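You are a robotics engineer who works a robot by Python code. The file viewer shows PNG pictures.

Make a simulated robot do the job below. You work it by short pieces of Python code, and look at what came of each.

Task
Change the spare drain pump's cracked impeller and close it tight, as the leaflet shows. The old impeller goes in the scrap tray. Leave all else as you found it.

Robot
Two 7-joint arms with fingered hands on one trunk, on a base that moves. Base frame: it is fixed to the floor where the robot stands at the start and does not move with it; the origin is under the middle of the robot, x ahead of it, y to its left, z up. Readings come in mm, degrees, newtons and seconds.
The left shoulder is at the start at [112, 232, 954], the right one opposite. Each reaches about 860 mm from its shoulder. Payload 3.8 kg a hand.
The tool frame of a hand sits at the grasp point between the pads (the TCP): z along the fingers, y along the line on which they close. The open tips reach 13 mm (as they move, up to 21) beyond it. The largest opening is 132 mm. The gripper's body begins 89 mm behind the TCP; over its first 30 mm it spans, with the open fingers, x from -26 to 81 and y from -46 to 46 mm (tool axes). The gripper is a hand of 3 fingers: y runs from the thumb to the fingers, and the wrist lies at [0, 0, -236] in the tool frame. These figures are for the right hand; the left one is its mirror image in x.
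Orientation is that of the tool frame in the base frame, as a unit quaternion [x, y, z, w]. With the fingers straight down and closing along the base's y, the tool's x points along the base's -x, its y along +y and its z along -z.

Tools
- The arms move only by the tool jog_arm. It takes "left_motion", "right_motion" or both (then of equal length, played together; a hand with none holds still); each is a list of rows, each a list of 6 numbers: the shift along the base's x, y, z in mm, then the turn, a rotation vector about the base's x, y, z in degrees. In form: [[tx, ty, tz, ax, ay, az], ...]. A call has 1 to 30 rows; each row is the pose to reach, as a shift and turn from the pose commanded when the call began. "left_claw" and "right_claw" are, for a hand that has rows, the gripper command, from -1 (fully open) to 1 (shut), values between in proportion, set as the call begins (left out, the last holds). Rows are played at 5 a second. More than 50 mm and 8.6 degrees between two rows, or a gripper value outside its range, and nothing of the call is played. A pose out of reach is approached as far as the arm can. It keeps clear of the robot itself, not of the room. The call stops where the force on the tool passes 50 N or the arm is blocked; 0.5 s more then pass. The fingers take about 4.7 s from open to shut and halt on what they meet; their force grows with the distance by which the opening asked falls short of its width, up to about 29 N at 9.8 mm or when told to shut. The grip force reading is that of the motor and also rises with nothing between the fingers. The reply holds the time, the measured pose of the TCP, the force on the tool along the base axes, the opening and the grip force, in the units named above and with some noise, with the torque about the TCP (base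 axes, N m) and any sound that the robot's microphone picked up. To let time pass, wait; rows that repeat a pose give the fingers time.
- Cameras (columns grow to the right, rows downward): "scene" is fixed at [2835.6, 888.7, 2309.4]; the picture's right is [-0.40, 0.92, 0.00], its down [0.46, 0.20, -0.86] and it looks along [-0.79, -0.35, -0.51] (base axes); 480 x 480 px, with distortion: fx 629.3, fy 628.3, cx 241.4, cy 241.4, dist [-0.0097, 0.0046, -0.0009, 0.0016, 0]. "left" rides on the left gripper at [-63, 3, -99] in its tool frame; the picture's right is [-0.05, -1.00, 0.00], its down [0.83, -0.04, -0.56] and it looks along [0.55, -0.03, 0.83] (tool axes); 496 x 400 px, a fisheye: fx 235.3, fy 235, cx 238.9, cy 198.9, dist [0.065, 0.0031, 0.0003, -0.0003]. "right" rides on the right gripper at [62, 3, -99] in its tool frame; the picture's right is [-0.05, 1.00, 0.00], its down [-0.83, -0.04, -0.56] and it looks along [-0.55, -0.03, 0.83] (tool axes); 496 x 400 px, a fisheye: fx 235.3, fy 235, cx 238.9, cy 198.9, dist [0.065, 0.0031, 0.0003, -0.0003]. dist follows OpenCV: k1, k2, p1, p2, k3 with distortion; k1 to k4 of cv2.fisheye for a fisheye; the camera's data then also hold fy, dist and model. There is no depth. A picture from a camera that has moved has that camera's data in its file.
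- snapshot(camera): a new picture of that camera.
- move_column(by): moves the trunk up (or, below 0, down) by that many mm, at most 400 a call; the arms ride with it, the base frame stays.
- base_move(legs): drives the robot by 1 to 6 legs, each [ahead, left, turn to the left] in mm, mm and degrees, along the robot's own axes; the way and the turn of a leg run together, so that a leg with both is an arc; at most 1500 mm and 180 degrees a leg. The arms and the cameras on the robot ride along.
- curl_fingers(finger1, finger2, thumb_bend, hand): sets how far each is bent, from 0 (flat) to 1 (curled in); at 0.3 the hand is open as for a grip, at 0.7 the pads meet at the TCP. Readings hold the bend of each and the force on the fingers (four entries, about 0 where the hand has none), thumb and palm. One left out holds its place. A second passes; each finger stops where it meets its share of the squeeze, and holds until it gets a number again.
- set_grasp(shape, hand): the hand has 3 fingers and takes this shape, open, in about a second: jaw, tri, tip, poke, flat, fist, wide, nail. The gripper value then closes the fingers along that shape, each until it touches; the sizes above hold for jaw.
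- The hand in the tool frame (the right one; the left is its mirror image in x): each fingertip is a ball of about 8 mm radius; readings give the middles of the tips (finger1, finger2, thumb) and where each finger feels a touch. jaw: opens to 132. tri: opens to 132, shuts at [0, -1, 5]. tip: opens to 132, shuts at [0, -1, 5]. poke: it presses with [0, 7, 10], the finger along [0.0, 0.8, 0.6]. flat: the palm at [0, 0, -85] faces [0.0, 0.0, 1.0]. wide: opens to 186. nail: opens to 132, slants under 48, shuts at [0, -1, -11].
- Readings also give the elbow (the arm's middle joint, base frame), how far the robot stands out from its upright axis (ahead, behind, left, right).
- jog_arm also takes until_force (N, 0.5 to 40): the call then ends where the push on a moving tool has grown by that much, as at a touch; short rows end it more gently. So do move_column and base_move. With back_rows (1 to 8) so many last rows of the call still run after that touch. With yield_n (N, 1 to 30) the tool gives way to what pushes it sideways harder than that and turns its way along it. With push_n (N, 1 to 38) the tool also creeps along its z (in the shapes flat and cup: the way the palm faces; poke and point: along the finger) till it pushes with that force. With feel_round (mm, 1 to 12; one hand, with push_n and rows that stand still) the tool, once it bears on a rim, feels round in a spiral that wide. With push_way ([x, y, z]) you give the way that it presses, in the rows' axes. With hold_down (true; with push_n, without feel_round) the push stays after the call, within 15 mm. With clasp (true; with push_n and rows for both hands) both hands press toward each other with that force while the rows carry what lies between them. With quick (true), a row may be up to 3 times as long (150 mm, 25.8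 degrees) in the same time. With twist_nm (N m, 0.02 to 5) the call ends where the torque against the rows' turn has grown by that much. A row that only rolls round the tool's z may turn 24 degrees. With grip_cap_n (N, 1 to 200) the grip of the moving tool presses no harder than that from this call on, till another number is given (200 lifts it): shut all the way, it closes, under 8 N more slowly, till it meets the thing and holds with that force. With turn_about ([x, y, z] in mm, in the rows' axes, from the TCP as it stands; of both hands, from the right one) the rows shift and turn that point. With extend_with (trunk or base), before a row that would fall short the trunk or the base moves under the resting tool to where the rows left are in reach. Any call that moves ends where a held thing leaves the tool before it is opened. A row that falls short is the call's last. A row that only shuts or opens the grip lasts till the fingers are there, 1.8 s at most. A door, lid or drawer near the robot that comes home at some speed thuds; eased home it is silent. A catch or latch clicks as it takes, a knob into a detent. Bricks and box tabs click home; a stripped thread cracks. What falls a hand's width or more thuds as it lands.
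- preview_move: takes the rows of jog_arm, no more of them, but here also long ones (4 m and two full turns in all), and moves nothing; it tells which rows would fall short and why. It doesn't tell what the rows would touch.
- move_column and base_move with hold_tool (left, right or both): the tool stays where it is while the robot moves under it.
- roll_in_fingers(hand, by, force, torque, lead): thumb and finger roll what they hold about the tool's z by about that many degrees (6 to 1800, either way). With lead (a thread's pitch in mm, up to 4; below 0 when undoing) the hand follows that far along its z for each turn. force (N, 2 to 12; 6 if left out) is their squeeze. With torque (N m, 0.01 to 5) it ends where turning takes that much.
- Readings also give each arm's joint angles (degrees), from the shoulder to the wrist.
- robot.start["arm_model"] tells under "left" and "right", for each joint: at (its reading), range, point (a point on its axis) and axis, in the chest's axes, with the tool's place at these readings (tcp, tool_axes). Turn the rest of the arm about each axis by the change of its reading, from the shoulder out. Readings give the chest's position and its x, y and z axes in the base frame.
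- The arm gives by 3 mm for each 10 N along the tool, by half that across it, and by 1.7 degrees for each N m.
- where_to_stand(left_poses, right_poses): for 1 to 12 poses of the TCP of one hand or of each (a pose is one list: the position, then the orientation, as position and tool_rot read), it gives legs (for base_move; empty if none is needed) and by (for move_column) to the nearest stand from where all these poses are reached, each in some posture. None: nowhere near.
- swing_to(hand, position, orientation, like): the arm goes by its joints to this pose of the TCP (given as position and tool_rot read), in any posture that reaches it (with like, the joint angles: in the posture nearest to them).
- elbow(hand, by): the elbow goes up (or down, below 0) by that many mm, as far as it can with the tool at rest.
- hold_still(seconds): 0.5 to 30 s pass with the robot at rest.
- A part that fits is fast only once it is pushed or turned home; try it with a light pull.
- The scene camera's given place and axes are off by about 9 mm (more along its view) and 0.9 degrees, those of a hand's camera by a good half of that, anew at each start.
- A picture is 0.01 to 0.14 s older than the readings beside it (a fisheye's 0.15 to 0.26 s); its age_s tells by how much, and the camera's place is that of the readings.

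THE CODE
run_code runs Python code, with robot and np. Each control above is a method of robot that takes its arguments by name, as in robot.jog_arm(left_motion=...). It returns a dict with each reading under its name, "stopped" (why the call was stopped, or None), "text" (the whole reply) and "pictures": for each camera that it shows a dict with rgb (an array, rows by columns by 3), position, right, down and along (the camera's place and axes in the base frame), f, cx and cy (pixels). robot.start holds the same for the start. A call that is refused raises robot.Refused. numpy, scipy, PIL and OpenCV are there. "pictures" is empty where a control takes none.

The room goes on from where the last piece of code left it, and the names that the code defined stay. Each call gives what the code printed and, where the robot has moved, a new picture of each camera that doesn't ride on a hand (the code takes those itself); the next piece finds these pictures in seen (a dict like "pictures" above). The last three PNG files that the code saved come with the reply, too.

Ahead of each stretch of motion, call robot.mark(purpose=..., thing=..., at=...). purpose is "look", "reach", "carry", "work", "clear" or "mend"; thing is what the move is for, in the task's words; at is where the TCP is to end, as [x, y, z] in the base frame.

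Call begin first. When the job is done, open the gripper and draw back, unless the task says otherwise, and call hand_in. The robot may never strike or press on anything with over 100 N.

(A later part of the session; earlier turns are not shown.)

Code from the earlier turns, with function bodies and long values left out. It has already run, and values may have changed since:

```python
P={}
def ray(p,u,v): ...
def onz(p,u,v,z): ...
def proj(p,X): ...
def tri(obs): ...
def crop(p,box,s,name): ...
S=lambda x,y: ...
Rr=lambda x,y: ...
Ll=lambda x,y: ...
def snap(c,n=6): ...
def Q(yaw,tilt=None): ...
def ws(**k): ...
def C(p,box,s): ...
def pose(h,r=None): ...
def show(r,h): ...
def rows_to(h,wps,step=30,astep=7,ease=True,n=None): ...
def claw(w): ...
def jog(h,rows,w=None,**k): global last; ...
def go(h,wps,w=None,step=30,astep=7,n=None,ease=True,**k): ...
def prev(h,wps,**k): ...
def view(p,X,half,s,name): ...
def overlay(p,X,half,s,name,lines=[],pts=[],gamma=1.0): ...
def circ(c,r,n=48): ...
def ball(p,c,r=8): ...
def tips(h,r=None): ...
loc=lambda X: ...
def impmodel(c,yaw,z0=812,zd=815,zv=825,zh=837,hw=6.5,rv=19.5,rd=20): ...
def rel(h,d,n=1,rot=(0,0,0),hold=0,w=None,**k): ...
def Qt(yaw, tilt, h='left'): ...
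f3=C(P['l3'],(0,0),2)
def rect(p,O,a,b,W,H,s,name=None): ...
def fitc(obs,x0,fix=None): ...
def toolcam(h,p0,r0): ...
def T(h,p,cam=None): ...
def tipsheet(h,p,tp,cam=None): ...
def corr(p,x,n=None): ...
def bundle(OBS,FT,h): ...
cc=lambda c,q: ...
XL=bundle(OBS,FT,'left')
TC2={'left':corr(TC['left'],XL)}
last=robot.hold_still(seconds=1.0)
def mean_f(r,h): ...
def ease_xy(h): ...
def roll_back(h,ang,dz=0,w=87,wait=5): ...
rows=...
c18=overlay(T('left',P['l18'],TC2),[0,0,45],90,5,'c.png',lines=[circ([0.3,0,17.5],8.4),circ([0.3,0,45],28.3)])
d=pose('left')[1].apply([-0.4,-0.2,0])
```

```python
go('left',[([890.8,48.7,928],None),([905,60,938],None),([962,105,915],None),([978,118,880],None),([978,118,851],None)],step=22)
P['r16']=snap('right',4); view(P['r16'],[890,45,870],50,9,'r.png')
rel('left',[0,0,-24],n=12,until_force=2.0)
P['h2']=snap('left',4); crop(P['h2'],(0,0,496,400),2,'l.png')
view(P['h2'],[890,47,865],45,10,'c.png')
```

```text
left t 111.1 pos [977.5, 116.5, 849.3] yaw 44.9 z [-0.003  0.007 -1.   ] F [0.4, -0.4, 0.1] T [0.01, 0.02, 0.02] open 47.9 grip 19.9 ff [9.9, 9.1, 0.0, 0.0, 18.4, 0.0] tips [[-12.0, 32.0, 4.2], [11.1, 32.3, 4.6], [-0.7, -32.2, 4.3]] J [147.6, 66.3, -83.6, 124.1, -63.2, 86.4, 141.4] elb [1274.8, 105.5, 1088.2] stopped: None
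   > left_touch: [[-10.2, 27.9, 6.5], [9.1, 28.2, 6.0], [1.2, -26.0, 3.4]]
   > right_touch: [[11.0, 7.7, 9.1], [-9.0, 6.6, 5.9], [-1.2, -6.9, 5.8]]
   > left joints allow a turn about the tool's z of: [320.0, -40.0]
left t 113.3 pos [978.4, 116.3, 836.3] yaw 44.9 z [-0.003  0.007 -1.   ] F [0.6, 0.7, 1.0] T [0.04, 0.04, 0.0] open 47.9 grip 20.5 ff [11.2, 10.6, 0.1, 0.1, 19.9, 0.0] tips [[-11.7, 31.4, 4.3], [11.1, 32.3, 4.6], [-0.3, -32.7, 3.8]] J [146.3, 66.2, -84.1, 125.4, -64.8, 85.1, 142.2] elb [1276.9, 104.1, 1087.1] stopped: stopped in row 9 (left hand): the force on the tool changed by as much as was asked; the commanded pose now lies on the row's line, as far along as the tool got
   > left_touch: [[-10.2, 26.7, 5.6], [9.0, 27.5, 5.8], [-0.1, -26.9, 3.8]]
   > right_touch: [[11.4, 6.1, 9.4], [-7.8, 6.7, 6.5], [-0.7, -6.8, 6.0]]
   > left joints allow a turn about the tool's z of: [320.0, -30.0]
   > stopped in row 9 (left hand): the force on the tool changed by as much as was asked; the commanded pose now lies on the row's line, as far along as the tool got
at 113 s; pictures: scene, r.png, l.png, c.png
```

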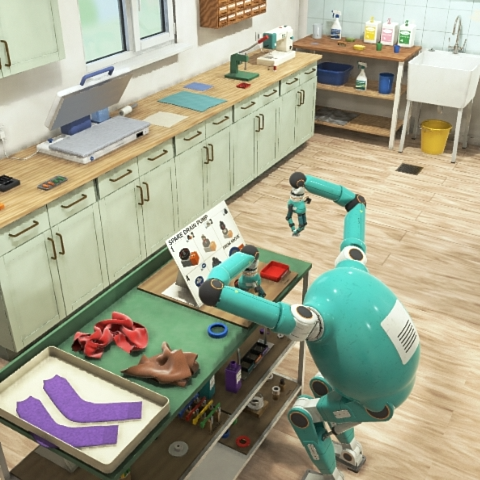

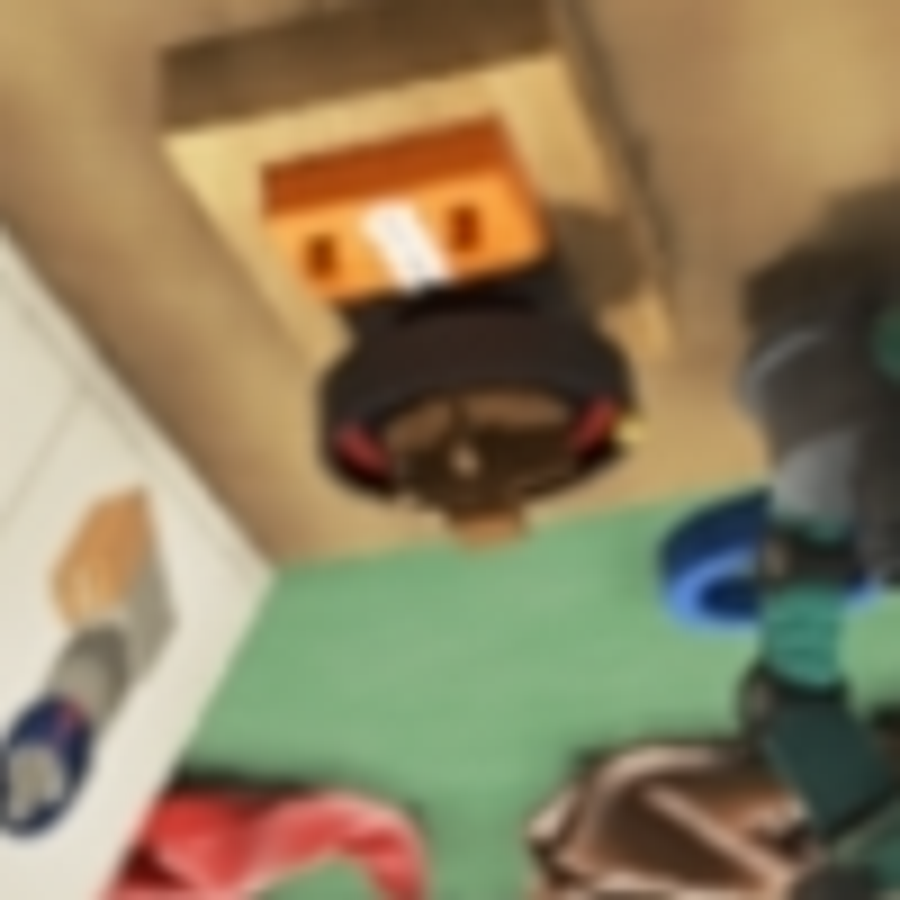

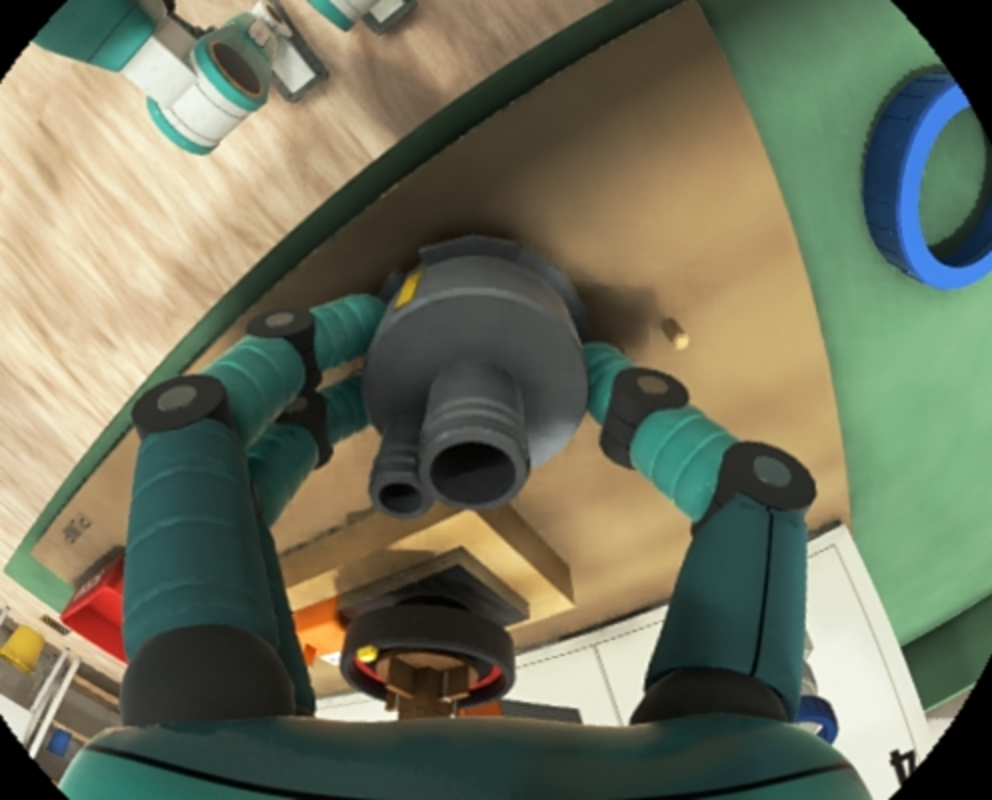

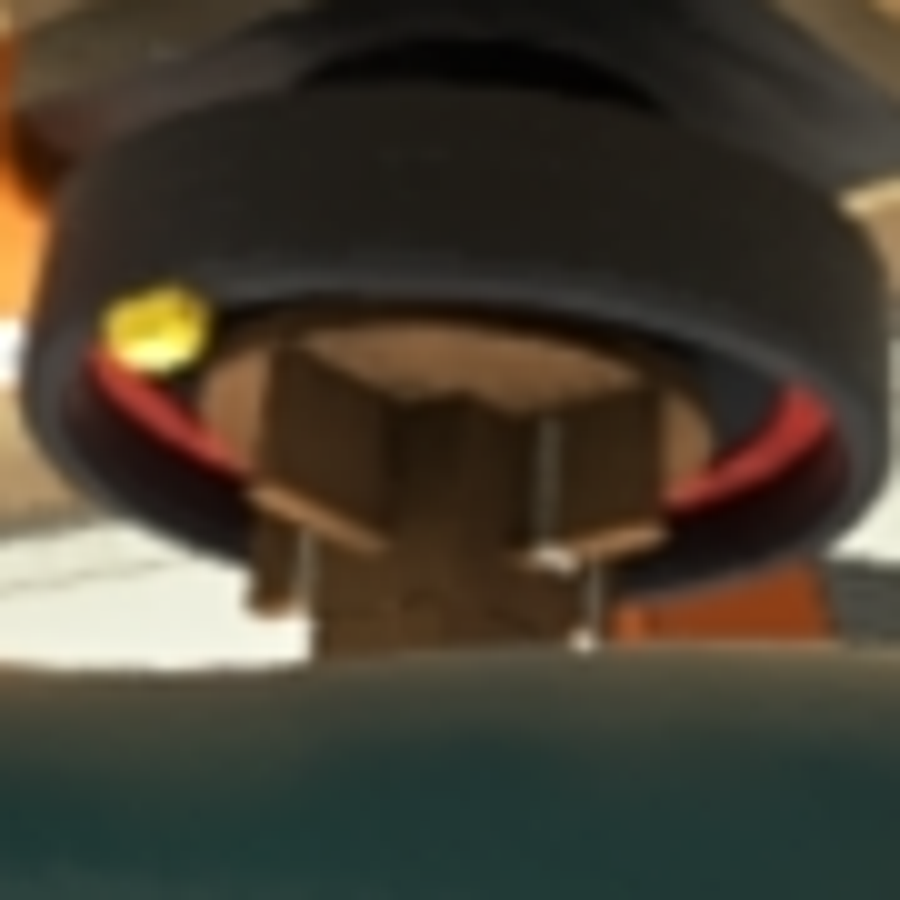

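```python
HPARK=pose('left')
robot.mark(purpose='clear',thing='pump housing',at=[978,117,895])
rel('left',[0,0,0.3],n=1,hold=3,w=72)
P['h3']=snap('left',4)
rel('left',[0,0,52],n=3)
robot.mark(purpose='reach',thing='old impeller',at=[890,47,888])
rows=rows_to('left',[([965,107,910],Q(38)),([915,67,918],Q(8)),([890.3,47.5,908],Q(-7.5))],step=18,astep=5)
jog('left',rows+[rows[-1]]*2,w=22)
P['o1']=snap('left',4)
co1=overlay(T('left',P['o1'],TC2),[0,0,32],64,7,'c.png',gamma=.65)
```

```text
left t 115.0 pos [977.4, 116.5, 836.8] yaw 44.9 z [-0.003  0.007 -1.   ] F [0.1, 0.5, 0.0] T [0.0, 0.03, 0.0] open 70.5 grip 0.0 ff [0.0, 0.0, 0.1, 0.0, 0.0, 0.1] tips [[-12.1, 42.9, 5.4], [12.1, 44.0, 4.9], [0.3, -44.6, 4.1]] J [146.4, 66.1, -84.0, 125.2, -64.8, 85.2, 142.1] elb [1276.4, 104.7, 1084.0] stopped: None
   > left_mean force: [-0.18, 0.09, 0.04]
   > right_mean force: [-0.14, 0.11, -0.17]
   > right_touch: [[10.6, 7.2, 9.5], [-8.8, 7.3, 6.5], [-1.5, -7.0, 5.6]]
   > left joints allow a turn about the tool's z of: [320.0, -30.0]
left t 116.1 pos [978.5, 116.3, 889.5] yaw 44.9 z [-0.003  0.007 -1.   ] F [-0.1, 0.0, 0.5] T [0.0, 0.0, 0.01] open 70.6 grip 0.1 ff [0.0, 0.0, 0.0, 0.0, 0.0, 0.0] tips [[-12.1, 42.9, 5.4], [12.1, 44.0, 4.9], [0.3, -44.6, 4.1]] J [150.6, 66.5, -80.4, 120.6, -58.6, 91.1, 140.1] elb [1278.2, 112.4, 1100.9] stopped: None
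   > right_touch: [[11.2, 7.3, 9.3], [-9.2, 7.3, 6.0], [-0.6, -7.3, 6.5]]
   > left joints allow a turn about the tool's z of: [320.0, -40.0]
left t 119.2 pos [889.8, 46.9, 907.7] yaw -7.7 z [-0.004  0.    -1.   ] F [0.0, -0.5, 0.7] T [0.01, 0.02, -0.02] open 21.4 grip 0.0 ff [0.0, 0.0, 0.0, 0.0, 0.0, 0.0] tips [[-12.2, 18.8, 5.3], [12.0, 19.4, 5.3], [-0.5, -20.1, 3.4]] J [145.9, 48.5, -75.2, 94.5, -65.8, 99.1, 81.2] elb [1182.5, 82.2, 1086.0] stopped: None
   > left_mean force: [-0.45, 0.15, 0.33]
   > right_mean force: [0.16, -0.15, 0.39]
   > right_touch: [[10.8, 6.8, 9.0], [-9.0, 6.7, 6.7], [-0.9, -6.5, 6.3]]
   > left joints allow a turn about the tool's z of: [260.0, -100.0]
at 119 s; pictures: scene, c.png
```

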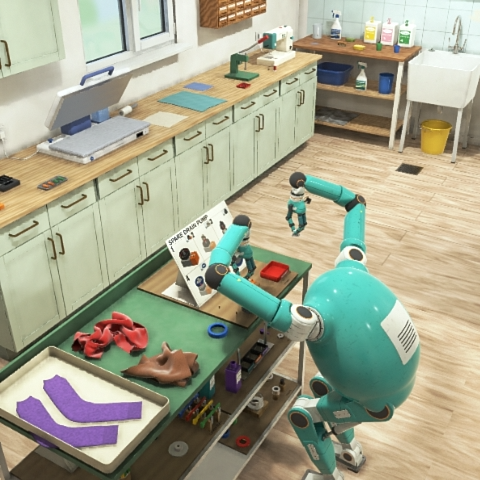

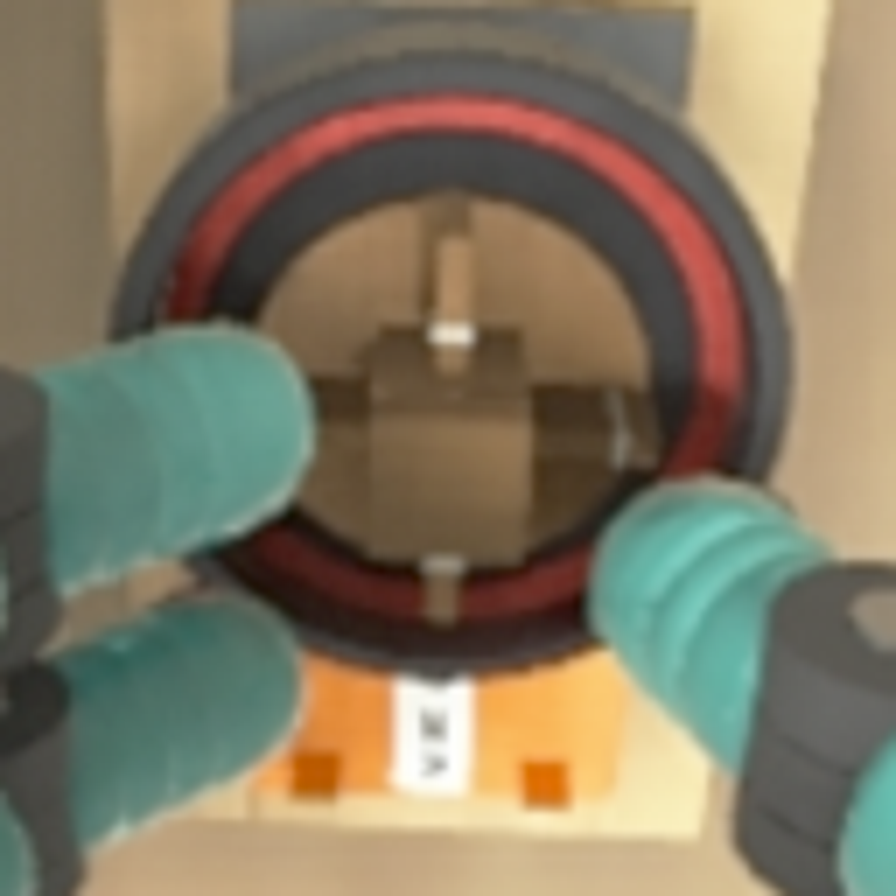

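```python
for z in (23,25,27): print('hub',z,[onz(*co1(*q),z)[:2].round(1) for q in [(372,412),(533,416),(524,562),(366,556)]])
for z in (33,35,37): print('vane',z,[onz(*co1(*q),z)[:2].round(1) for q in [(455,236),(442,623),(662,450)]])
for z in (44,46,48): print('disc',fitc([co1(*a) for a in [(262,320),(300,250),(370,207),(455,192),(540,210),(610,265),(652,360),(630,470),(560,538),(330,535)]],[0,0,z,19],fix={2:z}))
for z in (40,42,44): print('collar',fitc([co1(*a) for a in [(110,330),(150,210),(290,85),(455,48),(620,90),(740,195),(793,370),(775,470),(600,640),(440,682),(300,648)]],[0,0,z,32],fix={2:z}))
ch2=view(P['h2'],[890,47,865],45,10,'c.png'); kh2=cc(ch2,corr(P['h2'],XL)); ko1=cc(co1,corr(P['o1'],XL))
print('vane tip',tri([kh2(664,533),ko1(455,236)]),'crack',tri([kh2(550,558),ko1(452,334)]),'vane foot',tri([kh2(660,388),ko1(455,194)]))
overlay(T('left',P['o1'],TC2),[0,0,32],64,7,'c.png',gamma=.65,lines=impmodel([0,0],0,49,46,35,25,7,19,19.3))
```

```text
hub 23 [array([-7.6,  6.9]), array([-8. , -6.4]), array([ 6. , -6.8]), array([6.2, 7. ])]
hub 25 [array([-6.7,  7. ]), array([-7.1, -6.6]), array([ 7.1, -7. ]), array([7.3, 7.1])]
hub 27 [array([-5.8,  7. ]), array([-6.2, -6.8]), array([ 8.2, -7.1]), array([8.4, 7.1])]
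vane 33 [array([-20. ,   0.7]), array([18.8, -0.3]), array([ -0.9, -19.3])]
vane 35 [array([-19.4,   0.7]), array([20. , -0.4]), array([  0.1, -19.7])]
vane 37 [array([-18.7,   0.6]), array([21.2, -0.4]), array([  1., -20.])]
disc (array([-0.9, -0. , 44. , 19.7]), np.float64(0.19))
disc (array([-0. , -0.1, 46. , 20. ]), np.float64(0.19))
disc (array([ 0.9, -0.1, 48. , 20.3]), np.float64(0.2))
collar (array([-2.5,  0.1, 40. , 32.3]), np.float64(0.26))
collar (array([-1.7,  0.1, 42. , 32.8]), np.float64(0.26))
collar (array([-0.8, -0. , 44. , 33.2]), np.float64(0.27))
vane tip (array([910.8,  45.4, 878.6]), [0.9, 0.9]) crack (array([901.6,  46.6, 878.4]), [1.3, 1.3]) vane foot (array([910.8,  45.5, 867.6]), [1.3, 1.3])
at 119 s; pictures: c.png
```

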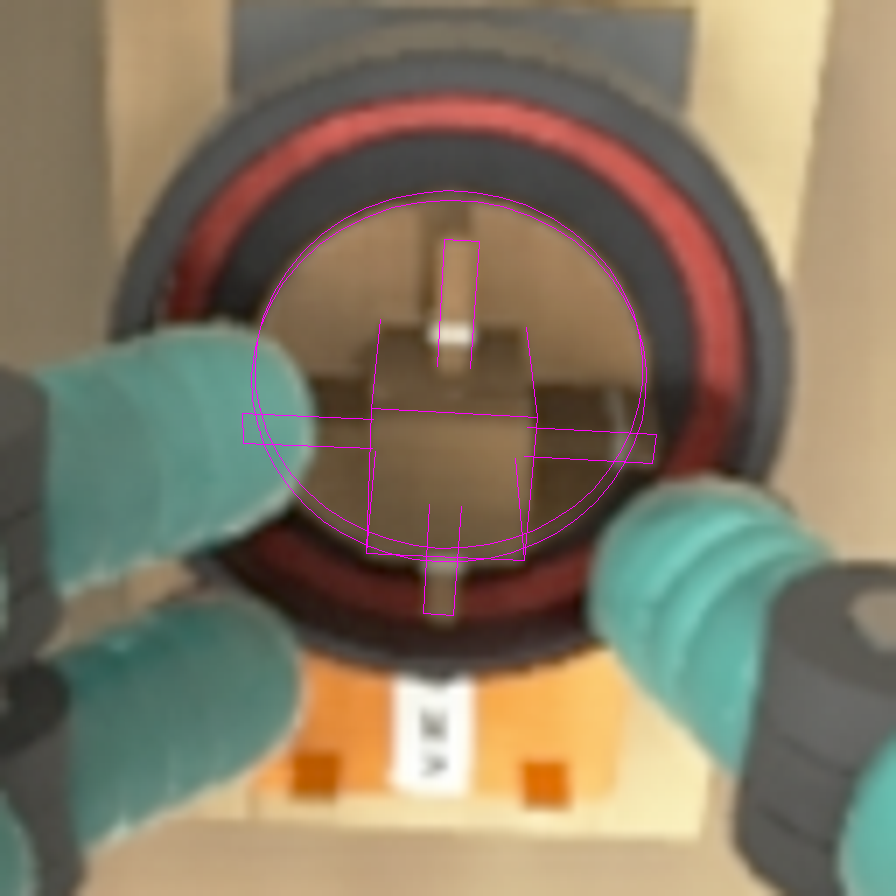

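```python
rows=[[0,0,-z,0,0,0] for z in [4,8,12,14,15.5,17,18,19,20,21,22,23,24,25]]
jog('left',rows,until_force=1.5)
last=robot.hold_still(seconds=0.5); show(last,'left')
P['o2']=snap('left',4)
co2=overlay(T('left',P['o2'],TC2),[0,0,12],64,7,'c.png',gamma=.65,lines=impmodel([0,0],0,27,24,13,3,7,19.5,20))
P['r17']=snap('right',4); view(P['r17'],[890,45,870],50,9,'r.png')
```

```text
left t 121.6 pos [889.9, 46.8, 891.0] yaw -7.6 z [-0.004  0.    -1.   ] F [0.0, 0.2, 0.7] T [0.01, 0.03, 0.02] open 21.5 grip 0.1 ff [0.1, 0.1, 0.0, 0.0, 0.8, 0.1] tips [[-12.2, 18.8, 5.3], [12.0, 19.4, 5.3], [-0.5, -20.1, 3.4]] J [144.3, 48.9, -75.7, 96.5, -67.1, 97.4, 82.0] elb [1185.5, 76.5, 1077.1] stopped: stopped in row 9 (left hand): the force on the tool changed by as much as was asked; the commanded pose now lies on the row's line, as far along as the tool got
   > left_touch: [-, -, [-0.3, -19.4, 13.1]]
   > right_touch: [[9.9, 6.8, 9.1], [-8.5, 6.5, 6.2], [-1.3, -7.0, 6.3]]
   > left joints allow a turn about the tool's z of: [260.0, -100.0]
   > stopped in row 9 (left hand): the force on the tool changed by as much as was asked; the commanded pose now lies on the row's line, as far along as the tool got
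left t 122.1 pos [889.9, 46.8, 890.9] yaw -7.6 z [-0.004  0.    -1.   ] F [0.4, 0.2, 0.0] T [0.01, 0.0, 0.04] open 22.2 grip 0.0 ff [0.0, 0.0, 0.1, 0.1, 0.4, 0.0] tips [[-12.2, 18.8, 5.3], [12.0, 19.4, 5.3], [-0.5, -20.1, 3.4]] J [144.3, 48.9, -75.8, 96.5, -67.1, 97.4, 82.0] elb [1185.5, 76.5, 1077.1] stopped: None
   > left_mean force: [-0.19, 0.19, 0.81]
   > left_touch: [-, -, [-0.2, -19.2, 13.3]]
   > right_mean force: [-0.06, -0.3, 0.22]
   > right_touch: [[11.5, 7.2, 9.2], [-9.1, 7.1, 6.1], [-1.1, -7.1, 5.9]]
at 122 s; pictures: scene, c.png, r.png
```

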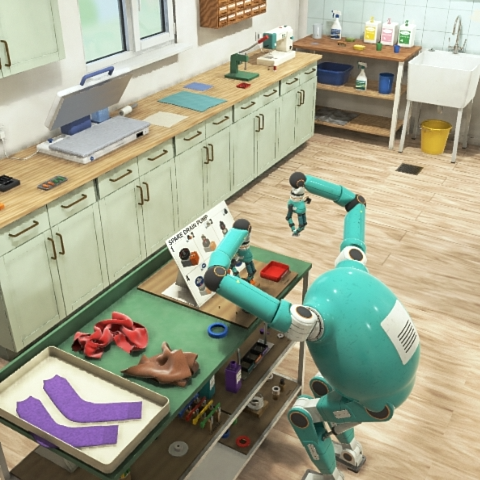

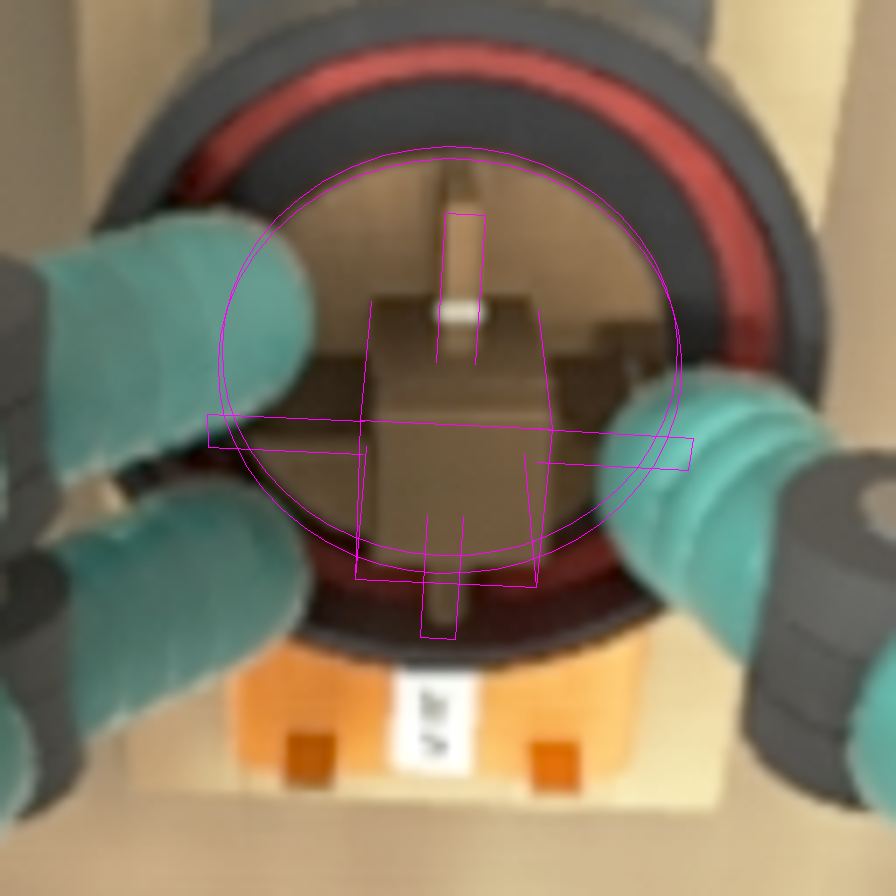

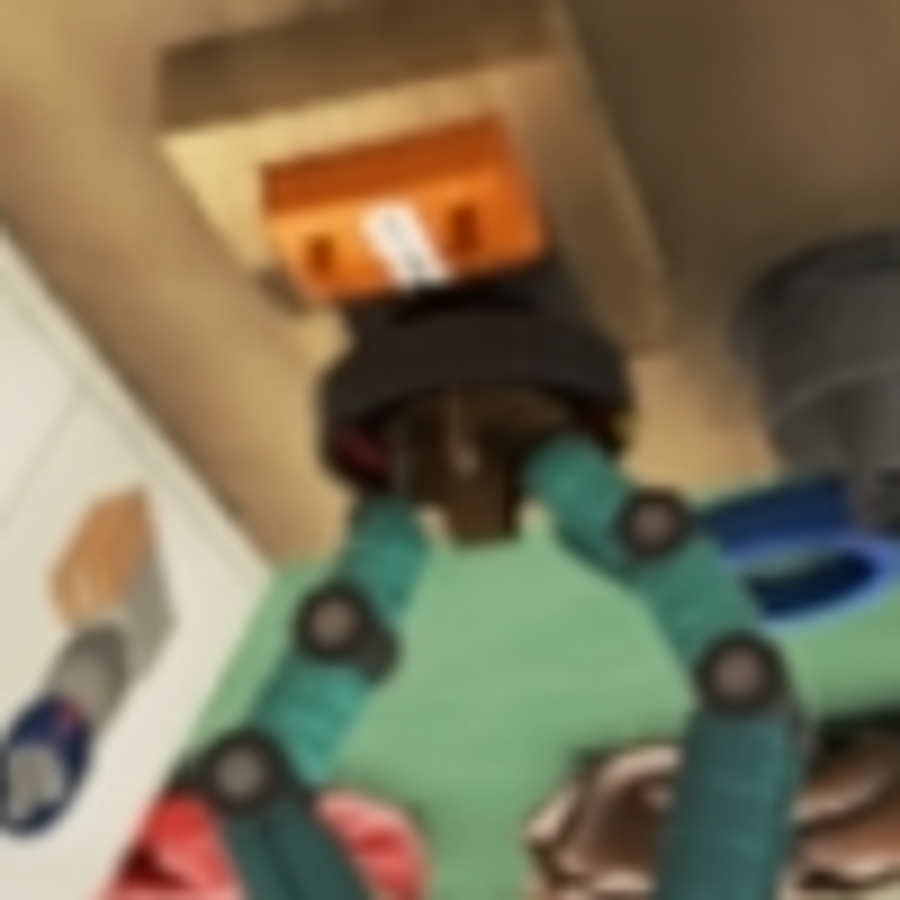

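```python
SEATZ=891
d=pose('left')[1].apply([-0.4,0,0])
rel('left',d+[0,0,0.4],n=1,hold=5,w=0,grip_cap_n=12)
P['o3']=snap('left',4)
overlay(T('left',P['o3'],TC2),[0,0,12],64,6,'b.png',gamma=.65)
robot.mark(purpose='work',thing='old impeller (pull off the shaft)',at=[890,47,915])
rel('left',[0,0,4],n=6,hold=3,until_force=10)
P['o4']=snap('left',4)
overlay(T('left',P['o4'],TC2),[0,0,12],64,6,'c.png',gamma=.65)
P['r18']=snap('right',4); view(P['r18'],[890,45,870],50,9,'r.png')
```

```text
left t 124.4 pos [889.9, 46.9, 891.0] yaw -7.6 z [-0.006  0.    -1.   ] F [0.2, 0.0, 0.1] T [-0.02, 0.03, 0.0] open 9.3 grip 9.0 ff [3.7, 5.6, 0.0, 0.0, 8.2, 0.1] tips [[-12.4, 8.3, 5.2], [12.1, 9.9, 5.7], [0.1, -17.4, 3.6]] J [144.3, 48.9, -75.7, 96.6, -67.2, 97.4, 82.0] elb [1185.5, 76.5, 1077.1] stopped: None
   > left_mean force: [0.07, 0.42, 0.54]
   > left_touch: [[-5.9, 6.1, 5.3], [8.4, 6.0, 6.6], [1.7, -19.2, 14.1]]
   > right_mean force: [0.03, -0.06, 0.04]
   > right_touch: [[10.7, 6.9, 8.0], [-8.9, 7.8, 5.8], [-1.1, -7.3, 5.5]]
   > left joints allow a turn about the tool's z of: [260.0, -100.0]
left t 126.7 pos [889.2, 46.8, 894.7] yaw -7.6 z [-0.006  0.    -1.   ] F [-0.7, -0.3, 0.2] T [-0.06, 0.02, 0.02] open 7.7 grip 12.5 ff [3.5, 8.1, 0.0, 0.1, 9.8, 0.0] tips [[-12.0, 4.2, 3.0], [12.1, 9.9, 5.7], [0.5, -16.4, 4.5]] J [144.6, 48.9, -75.6, 96.2, -67.0, 97.7, 81.8] elb [1184.6, 78.3, 1076.8] stopped: None
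   > left_mean force: [-0.6, 0.23, -0.98]
   > left_touch: [[-6.0, 4.5, 3.2], [7.8, 5.6, 6.4], [1.3, -18.4, 14.5]]
   > right_mean force: [-0.21, 0.01, -0.28]
   > right_touch: [[11.2, 7.5, 8.7], [-8.8, 7.2, 6.4], [-1.8, -7.7, 6.4]]
   > left joints allow a turn about the tool's z of: [260.0, -100.0]
at 127 s; pictures: scene, b.png, c.png, r.png
```

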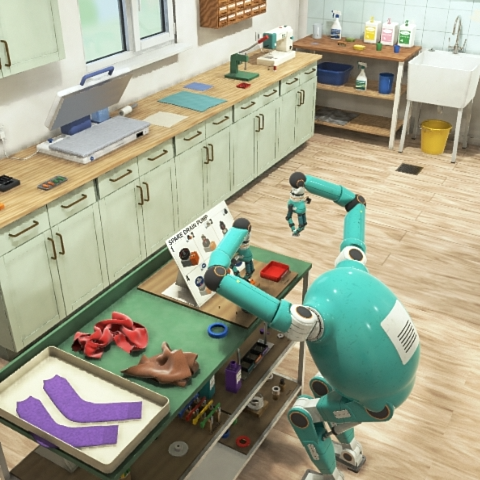

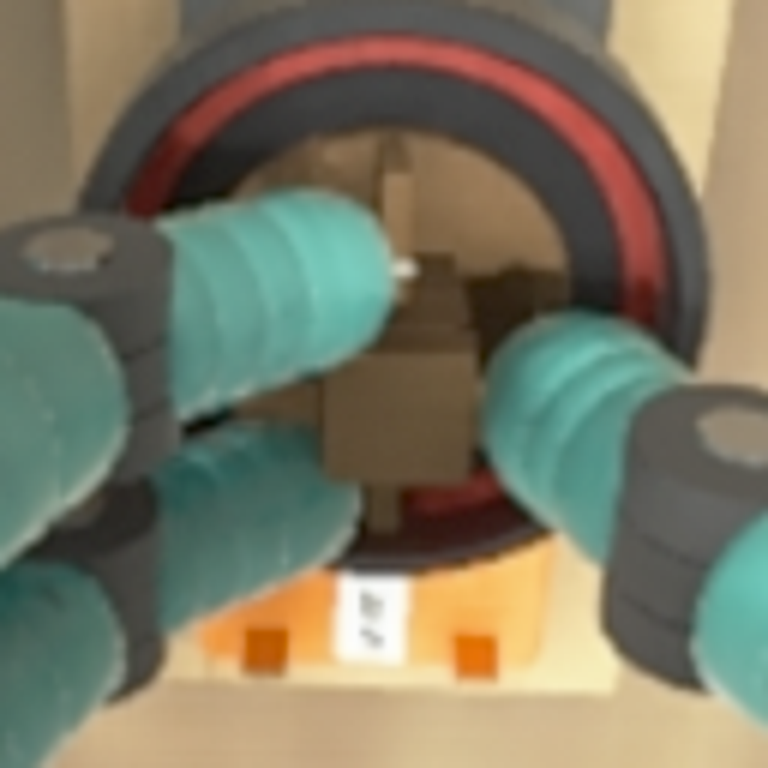

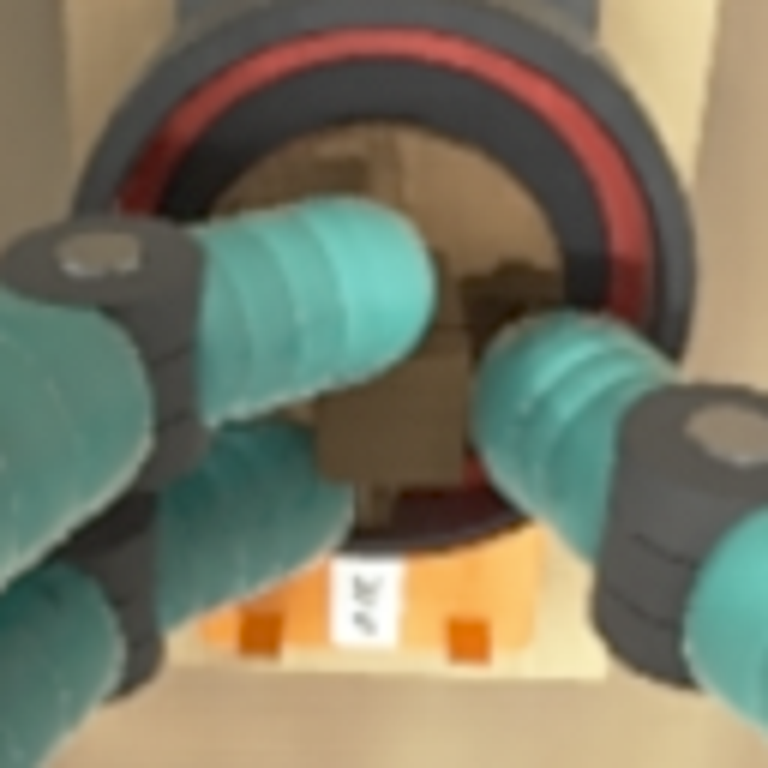

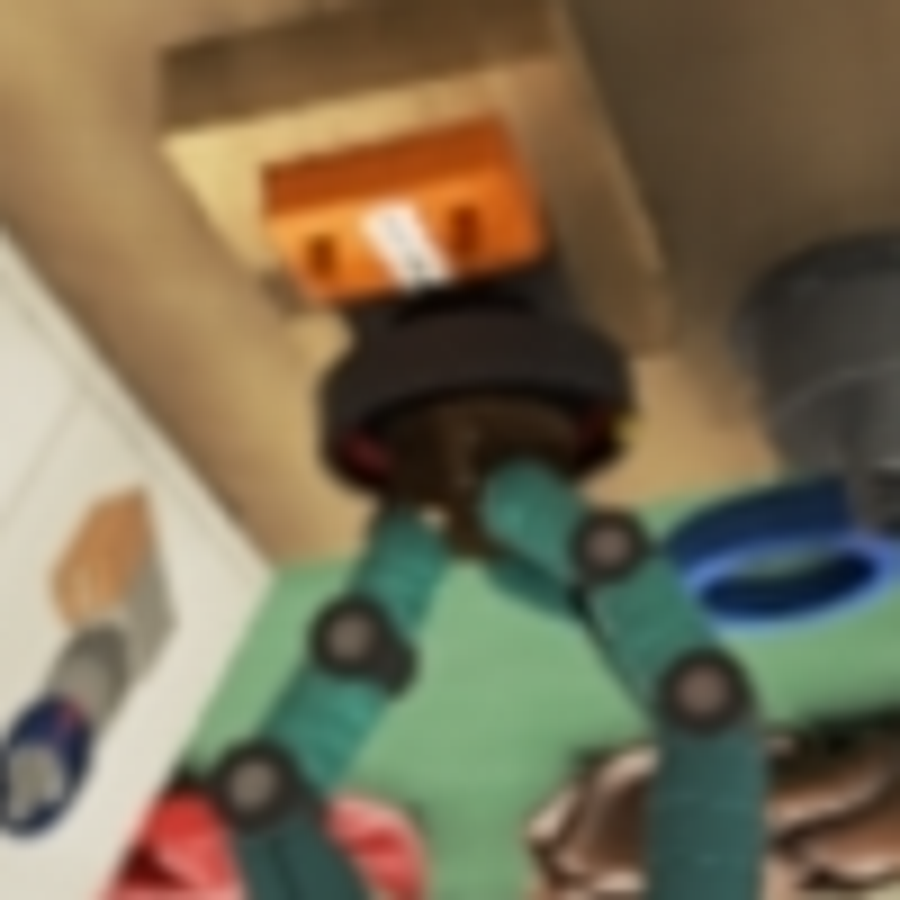

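```python
rel('left',[0,0,18],n=8,hold=2,until_force=5)
P['o5']=snap('left',4)
overlay(T('left',P['o5'],TC2),[0,0,12],64,6,'c.png',gamma=.65)
P['r19']=snap('right',4); view(P['r19'],[890,45,870],50,9,'r.png')
print('tray',[onz(corr(P['l3'],XL),*f3(*q)[1:],830).round() for q in [(483,40),(403,178),(235,95)]])
```

```text
left t 128.9 pos [889.8, 48.2, 912.9] yaw -7.6 z [-0.004  0.    -1.   ] F [0.9, 0.5, -0.5] T [-0.01, 0.02, -0.02] open 7.0 grip 11.7 ff [5.8, 7.7, 0.1, 0.0, 9.8, 0.0] tips [[-12.0, 4.2, 3.0], [11.8, 9.0, 4.3], [0.4, -16.4, 4.8]] J [146.2, 48.5, -74.7, 94.1, -65.6, 99.8, 81.2] elb [1183.4, 81.3, 1087.4] stopped: None
   > left_mean force: [-0.12, -0.25, -0.29]
   > left_touch: [[-8.2, 2.6, 5.9], [8.0, 5.7, 5.8], [0.9, -19.7, 14.9]]
   > right_mean force: [0.06, 0.47, 0.15]
   > right_touch: [[11.1, 6.9, 9.0], [-9.3, 6.9, 6.3], [-0.7, -7.4, 6.1]]
   > left joints allow a turn about the tool's z of: [250.0, -100.0]
tray [array([752., 156., 830.]), array([743.,  66., 830.]), array([635.,  81., 830.])]
at 129 s; pictures: scene, c.png, r.png
```

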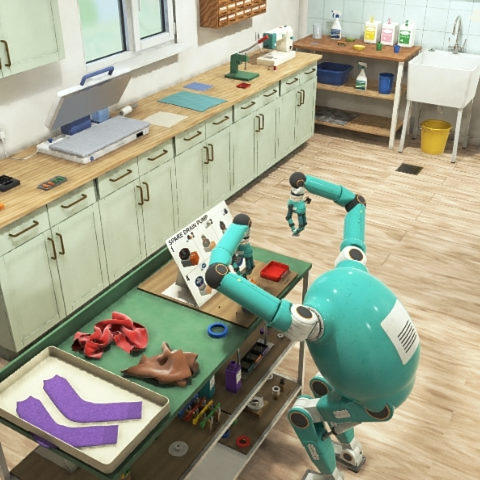

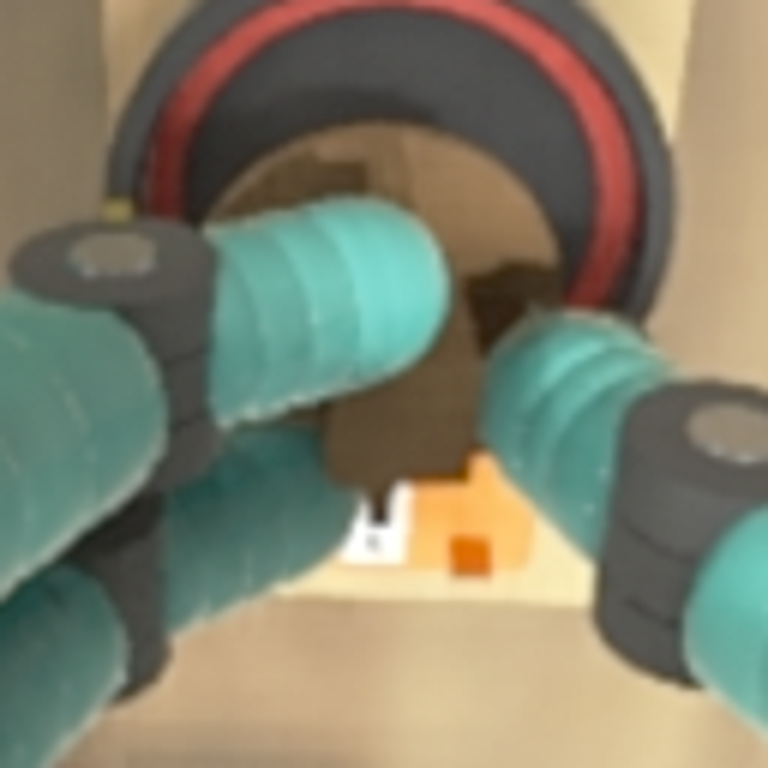

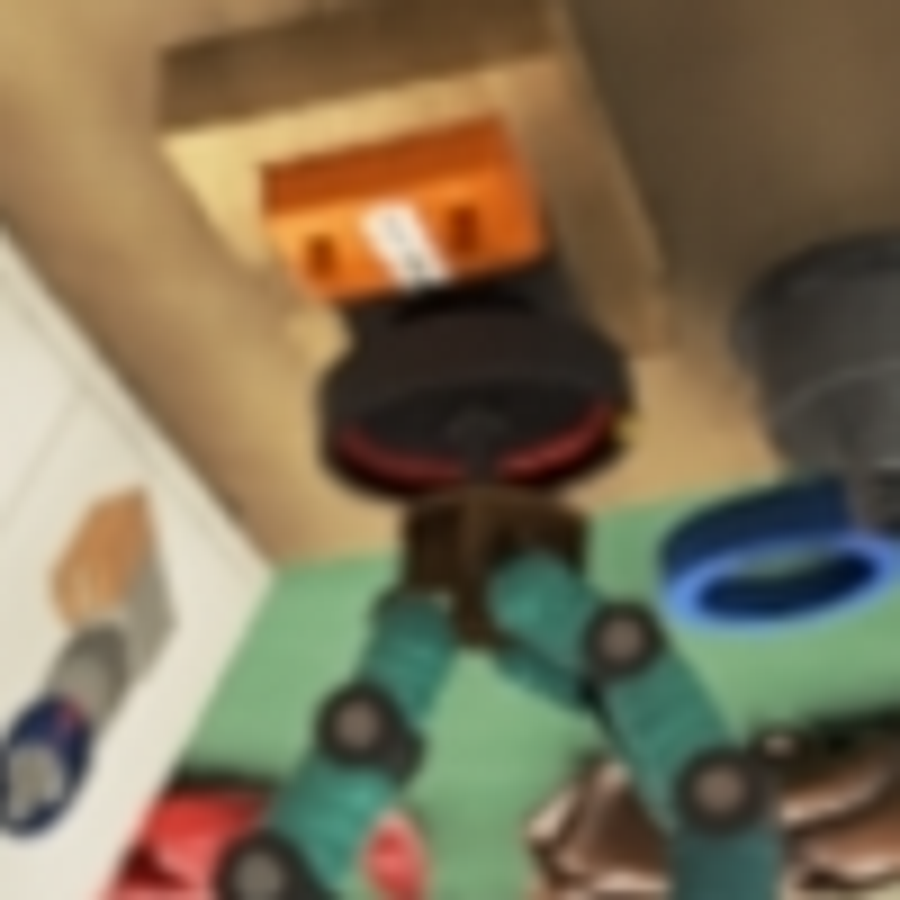

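```python
robot.mark(purpose='carry',thing='old impeller',at=[702,116,838])
go('left',[([889.8,47.5,926],None),([860,58,930],None),([740,102,900],None),([704,115,872],None),([702,116,850],None)],step=22)
if last['stopped'] is None:
    rel('left',[0,0,-20],n=10,until_force=1.5)
P['o6']=snap('left',3); crop(P['o6'],(0,0,496,400),2,'l.png')
P['r20']=snap('right',4); view(P['r20'],[890,45,870],50,9,'r.png')
```

```text
left t 131.9 pos [701.4, 114.9, 849.6] yaw -7.6 z [-0.004  0.    -1.   ] F [0.4, 0.1, -0.2] T [0.01, 0.0, -0.03] open 7.0 grip 11.8 ff [5.8, 7.6, 0.1, 0.0, 9.6, 0.0] tips [[-12.0, 4.2, 3.0], [11.8, 9.0, 4.3], [0.4, -16.4, 4.8]] J [148.1, 15.3, -78.5, 70.4, -70.3, 92.9, 88.1] elb [998.3, 113.8, 1060.5] stopped: None
   > left_touch: [[-9.1, 3.0, 6.2], [7.6, 6.8, 6.1], [0.9, -18.8, 14.8]]
   > right_touch: [[10.7, 6.9, 8.8], [-9.7, 7.1, 5.8], [-1.1, -6.5, 6.2]]
   > left joints allow a turn about the tool's z of: [260.0, -90.0]
left t 133.4 pos [702.2, 115.5, 844.2] yaw -7.6 z [-0.004  0.    -1.   ] F [-0.7, 0.1, 0.6] T [0.01, 0.02, 0.04] open 7.3 grip 12.2 ff [6.0, 8.1, 0.0, 0.1, 9.8, 0.0] tips [[-12.0, 4.2, 3.0], [11.8, 9.0, 4.3], [0.4, -16.4, 4.8]] J [147.5, 15.4, -78.7, 71.1, -70.6, 92.2, 88.5] elb [1001.1, 111.2, 1056.9] stopped: stopped in row 5 (left hand): the force on the tool changed by as much as was asked; the commanded pose now lies on the row's line, as far along as the tool got
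   > left_touch: [[-8.3, 2.4, 6.2], [7.2, 6.3, 5.4], [0.9, -18.9, 14.7]]
   > right_touch: [[10.4, 7.1, 9.0], [-9.3, 6.9, 5.3], [-1.2, -6.9, 5.2]]
   > left joints allow a turn about the tool's z of: [260.0, -90.0]
   > stopped in row 5 (left hand): the force on the tool changed by as much as was asked; the commanded pose now lies on the row's line, as far along as the tool got
at 133 s; pictures: scene, l.png, r.png
```

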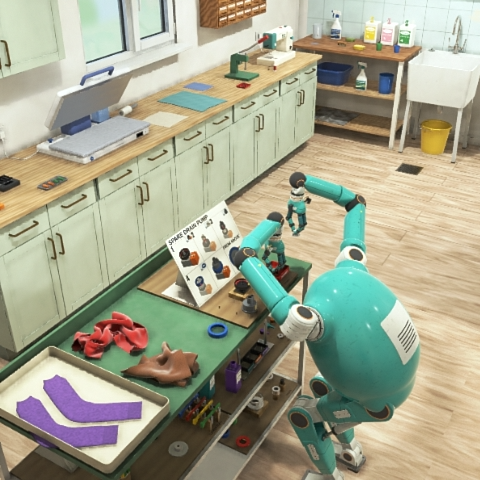

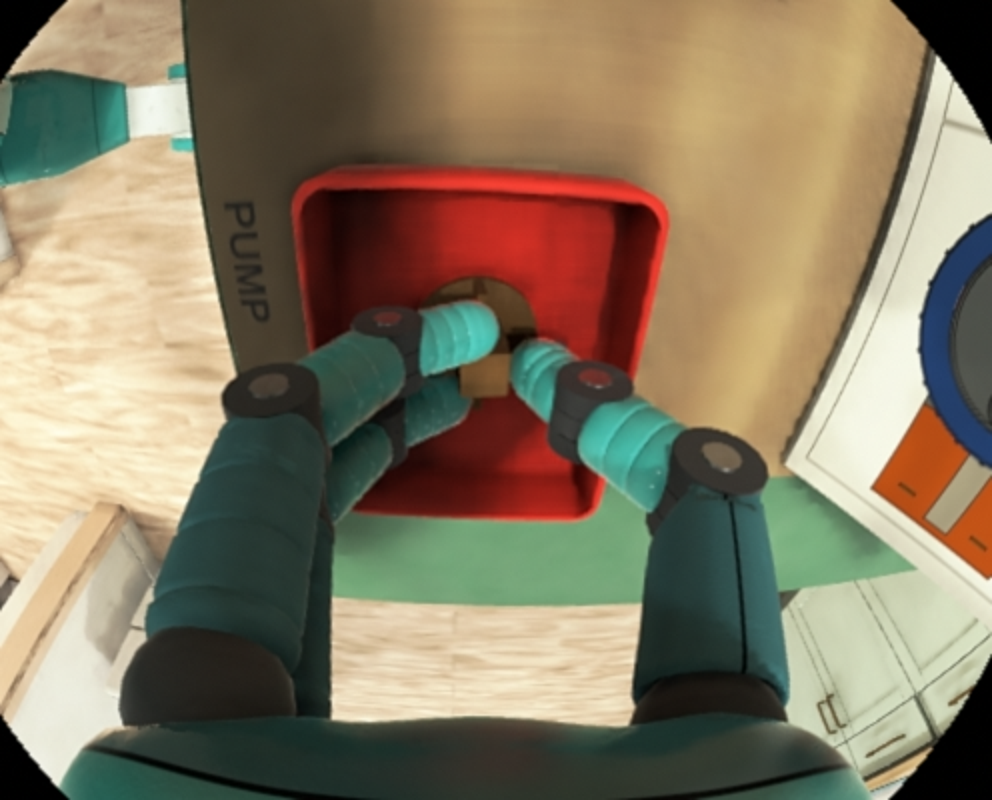

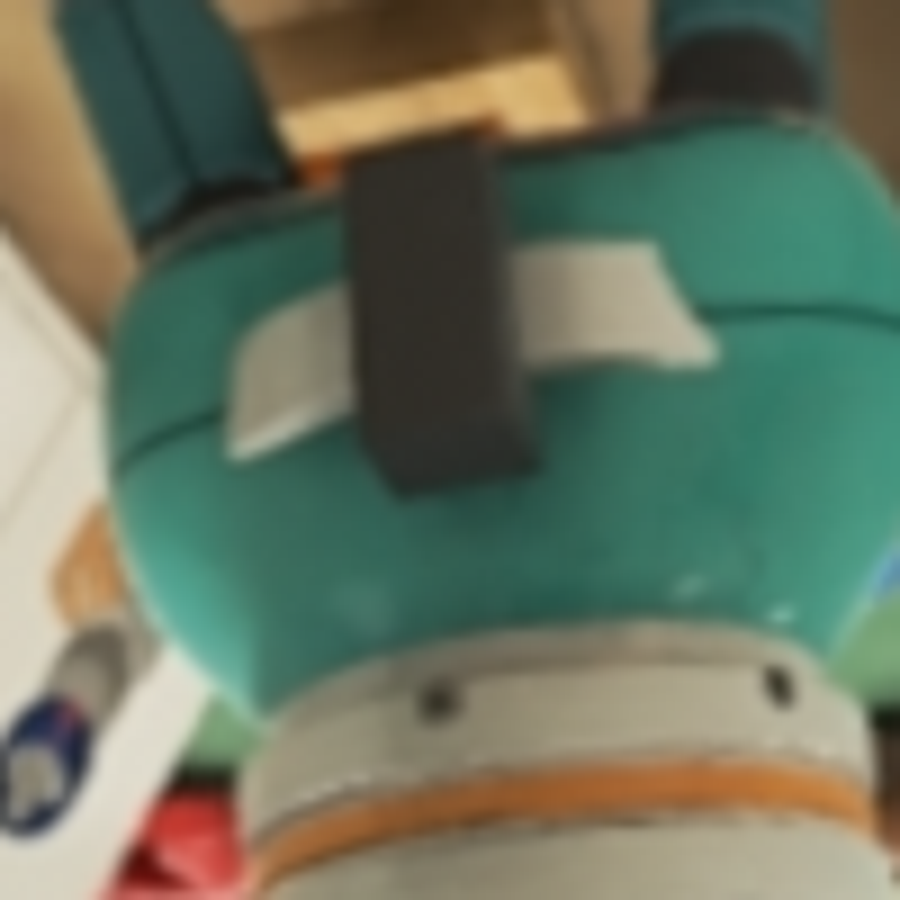

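```python
robot.mark(purpose='clear',thing='old impeller',at=[845,62,905])
rel('left',[0,0,0.5],n=1,hold=2,w=36)
rows=rows_to('left',[([703,115,875],None),([750,100,900],None),([845,62,905],Q(0))],step=26)
jog('left',rows+[rows[-1]]*2,w=74)
P['s1']=snap('left',8); crop(P['s1'],(0,0,496,400),2,'l.png')
cs1=overlay(corr(P['s1'],XL),[890,47,868],40,12,'c.png',gamma=.55)
```

```text
left t 134.8 pos [702.1, 115.5, 844.0] yaw -7.6 z [-0.004  0.    -1.   ] F [0.2, -0.2, -0.4] T [0.04, 0.01, -0.01] open 35.8 grip 0.0 ff [0.0, 0.0, 0.0, 0.0, 0.1, 0.0] tips [[-12.2, 26.6, 5.0], [11.7, 26.0, 5.1], [0.1, -27.1, 4.2]] J [147.5, 15.4, -78.7, 71.1, -70.6, 92.2, 88.5] elb [1001.1, 111.2, 1056.9] stopped: None
   > left_mean force: [0.5, -0.04, 0.19]
   > right_mean force: [0.25, -0.01, 0.28]
   > right_touch: [[11.2, 7.1, 9.7], [-9.2, 7.0, 6.1], [-0.7, -7.3, 5.6]]
   > left joints allow a turn about the tool's z of: [260.0, -90.0]
left t 137.1 pos [844.1, 60.4, 904.8] yaw 0.2 z [-0.002  0.002 -1.   ] F [0.1, 1.5, -0.2] T [0.05, -0.01, -0.02] open 73.1 grip 0.2 ff [0.0, 0.0, 0.0, 0.0, 0.0, 0.0] tips [[-11.7, 44.8, 6.1], [12.6, 45.2, 5.3], [-0.2, -46.3, 4.8]] J [146.9, 40.8, -75.2, 89.8, -66.5, 98.5, 92.0] elb [1135.1, 79.2, 1082.1] stopped: None
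   > left_mean force: [-0.03, -0.16, -0.6]
   > right_mean force: [0.11, 0.14, -0.09]
   > right_touch: [[11.7, 7.1, 9.6], [-9.4, 7.3, 5.5], [-0.8, -5.9, 5.9]]
   > left joints allow a turn about the tool's z of: [270.0, -90.0]
at 137 s; pictures: scene, l.png, c.png
```

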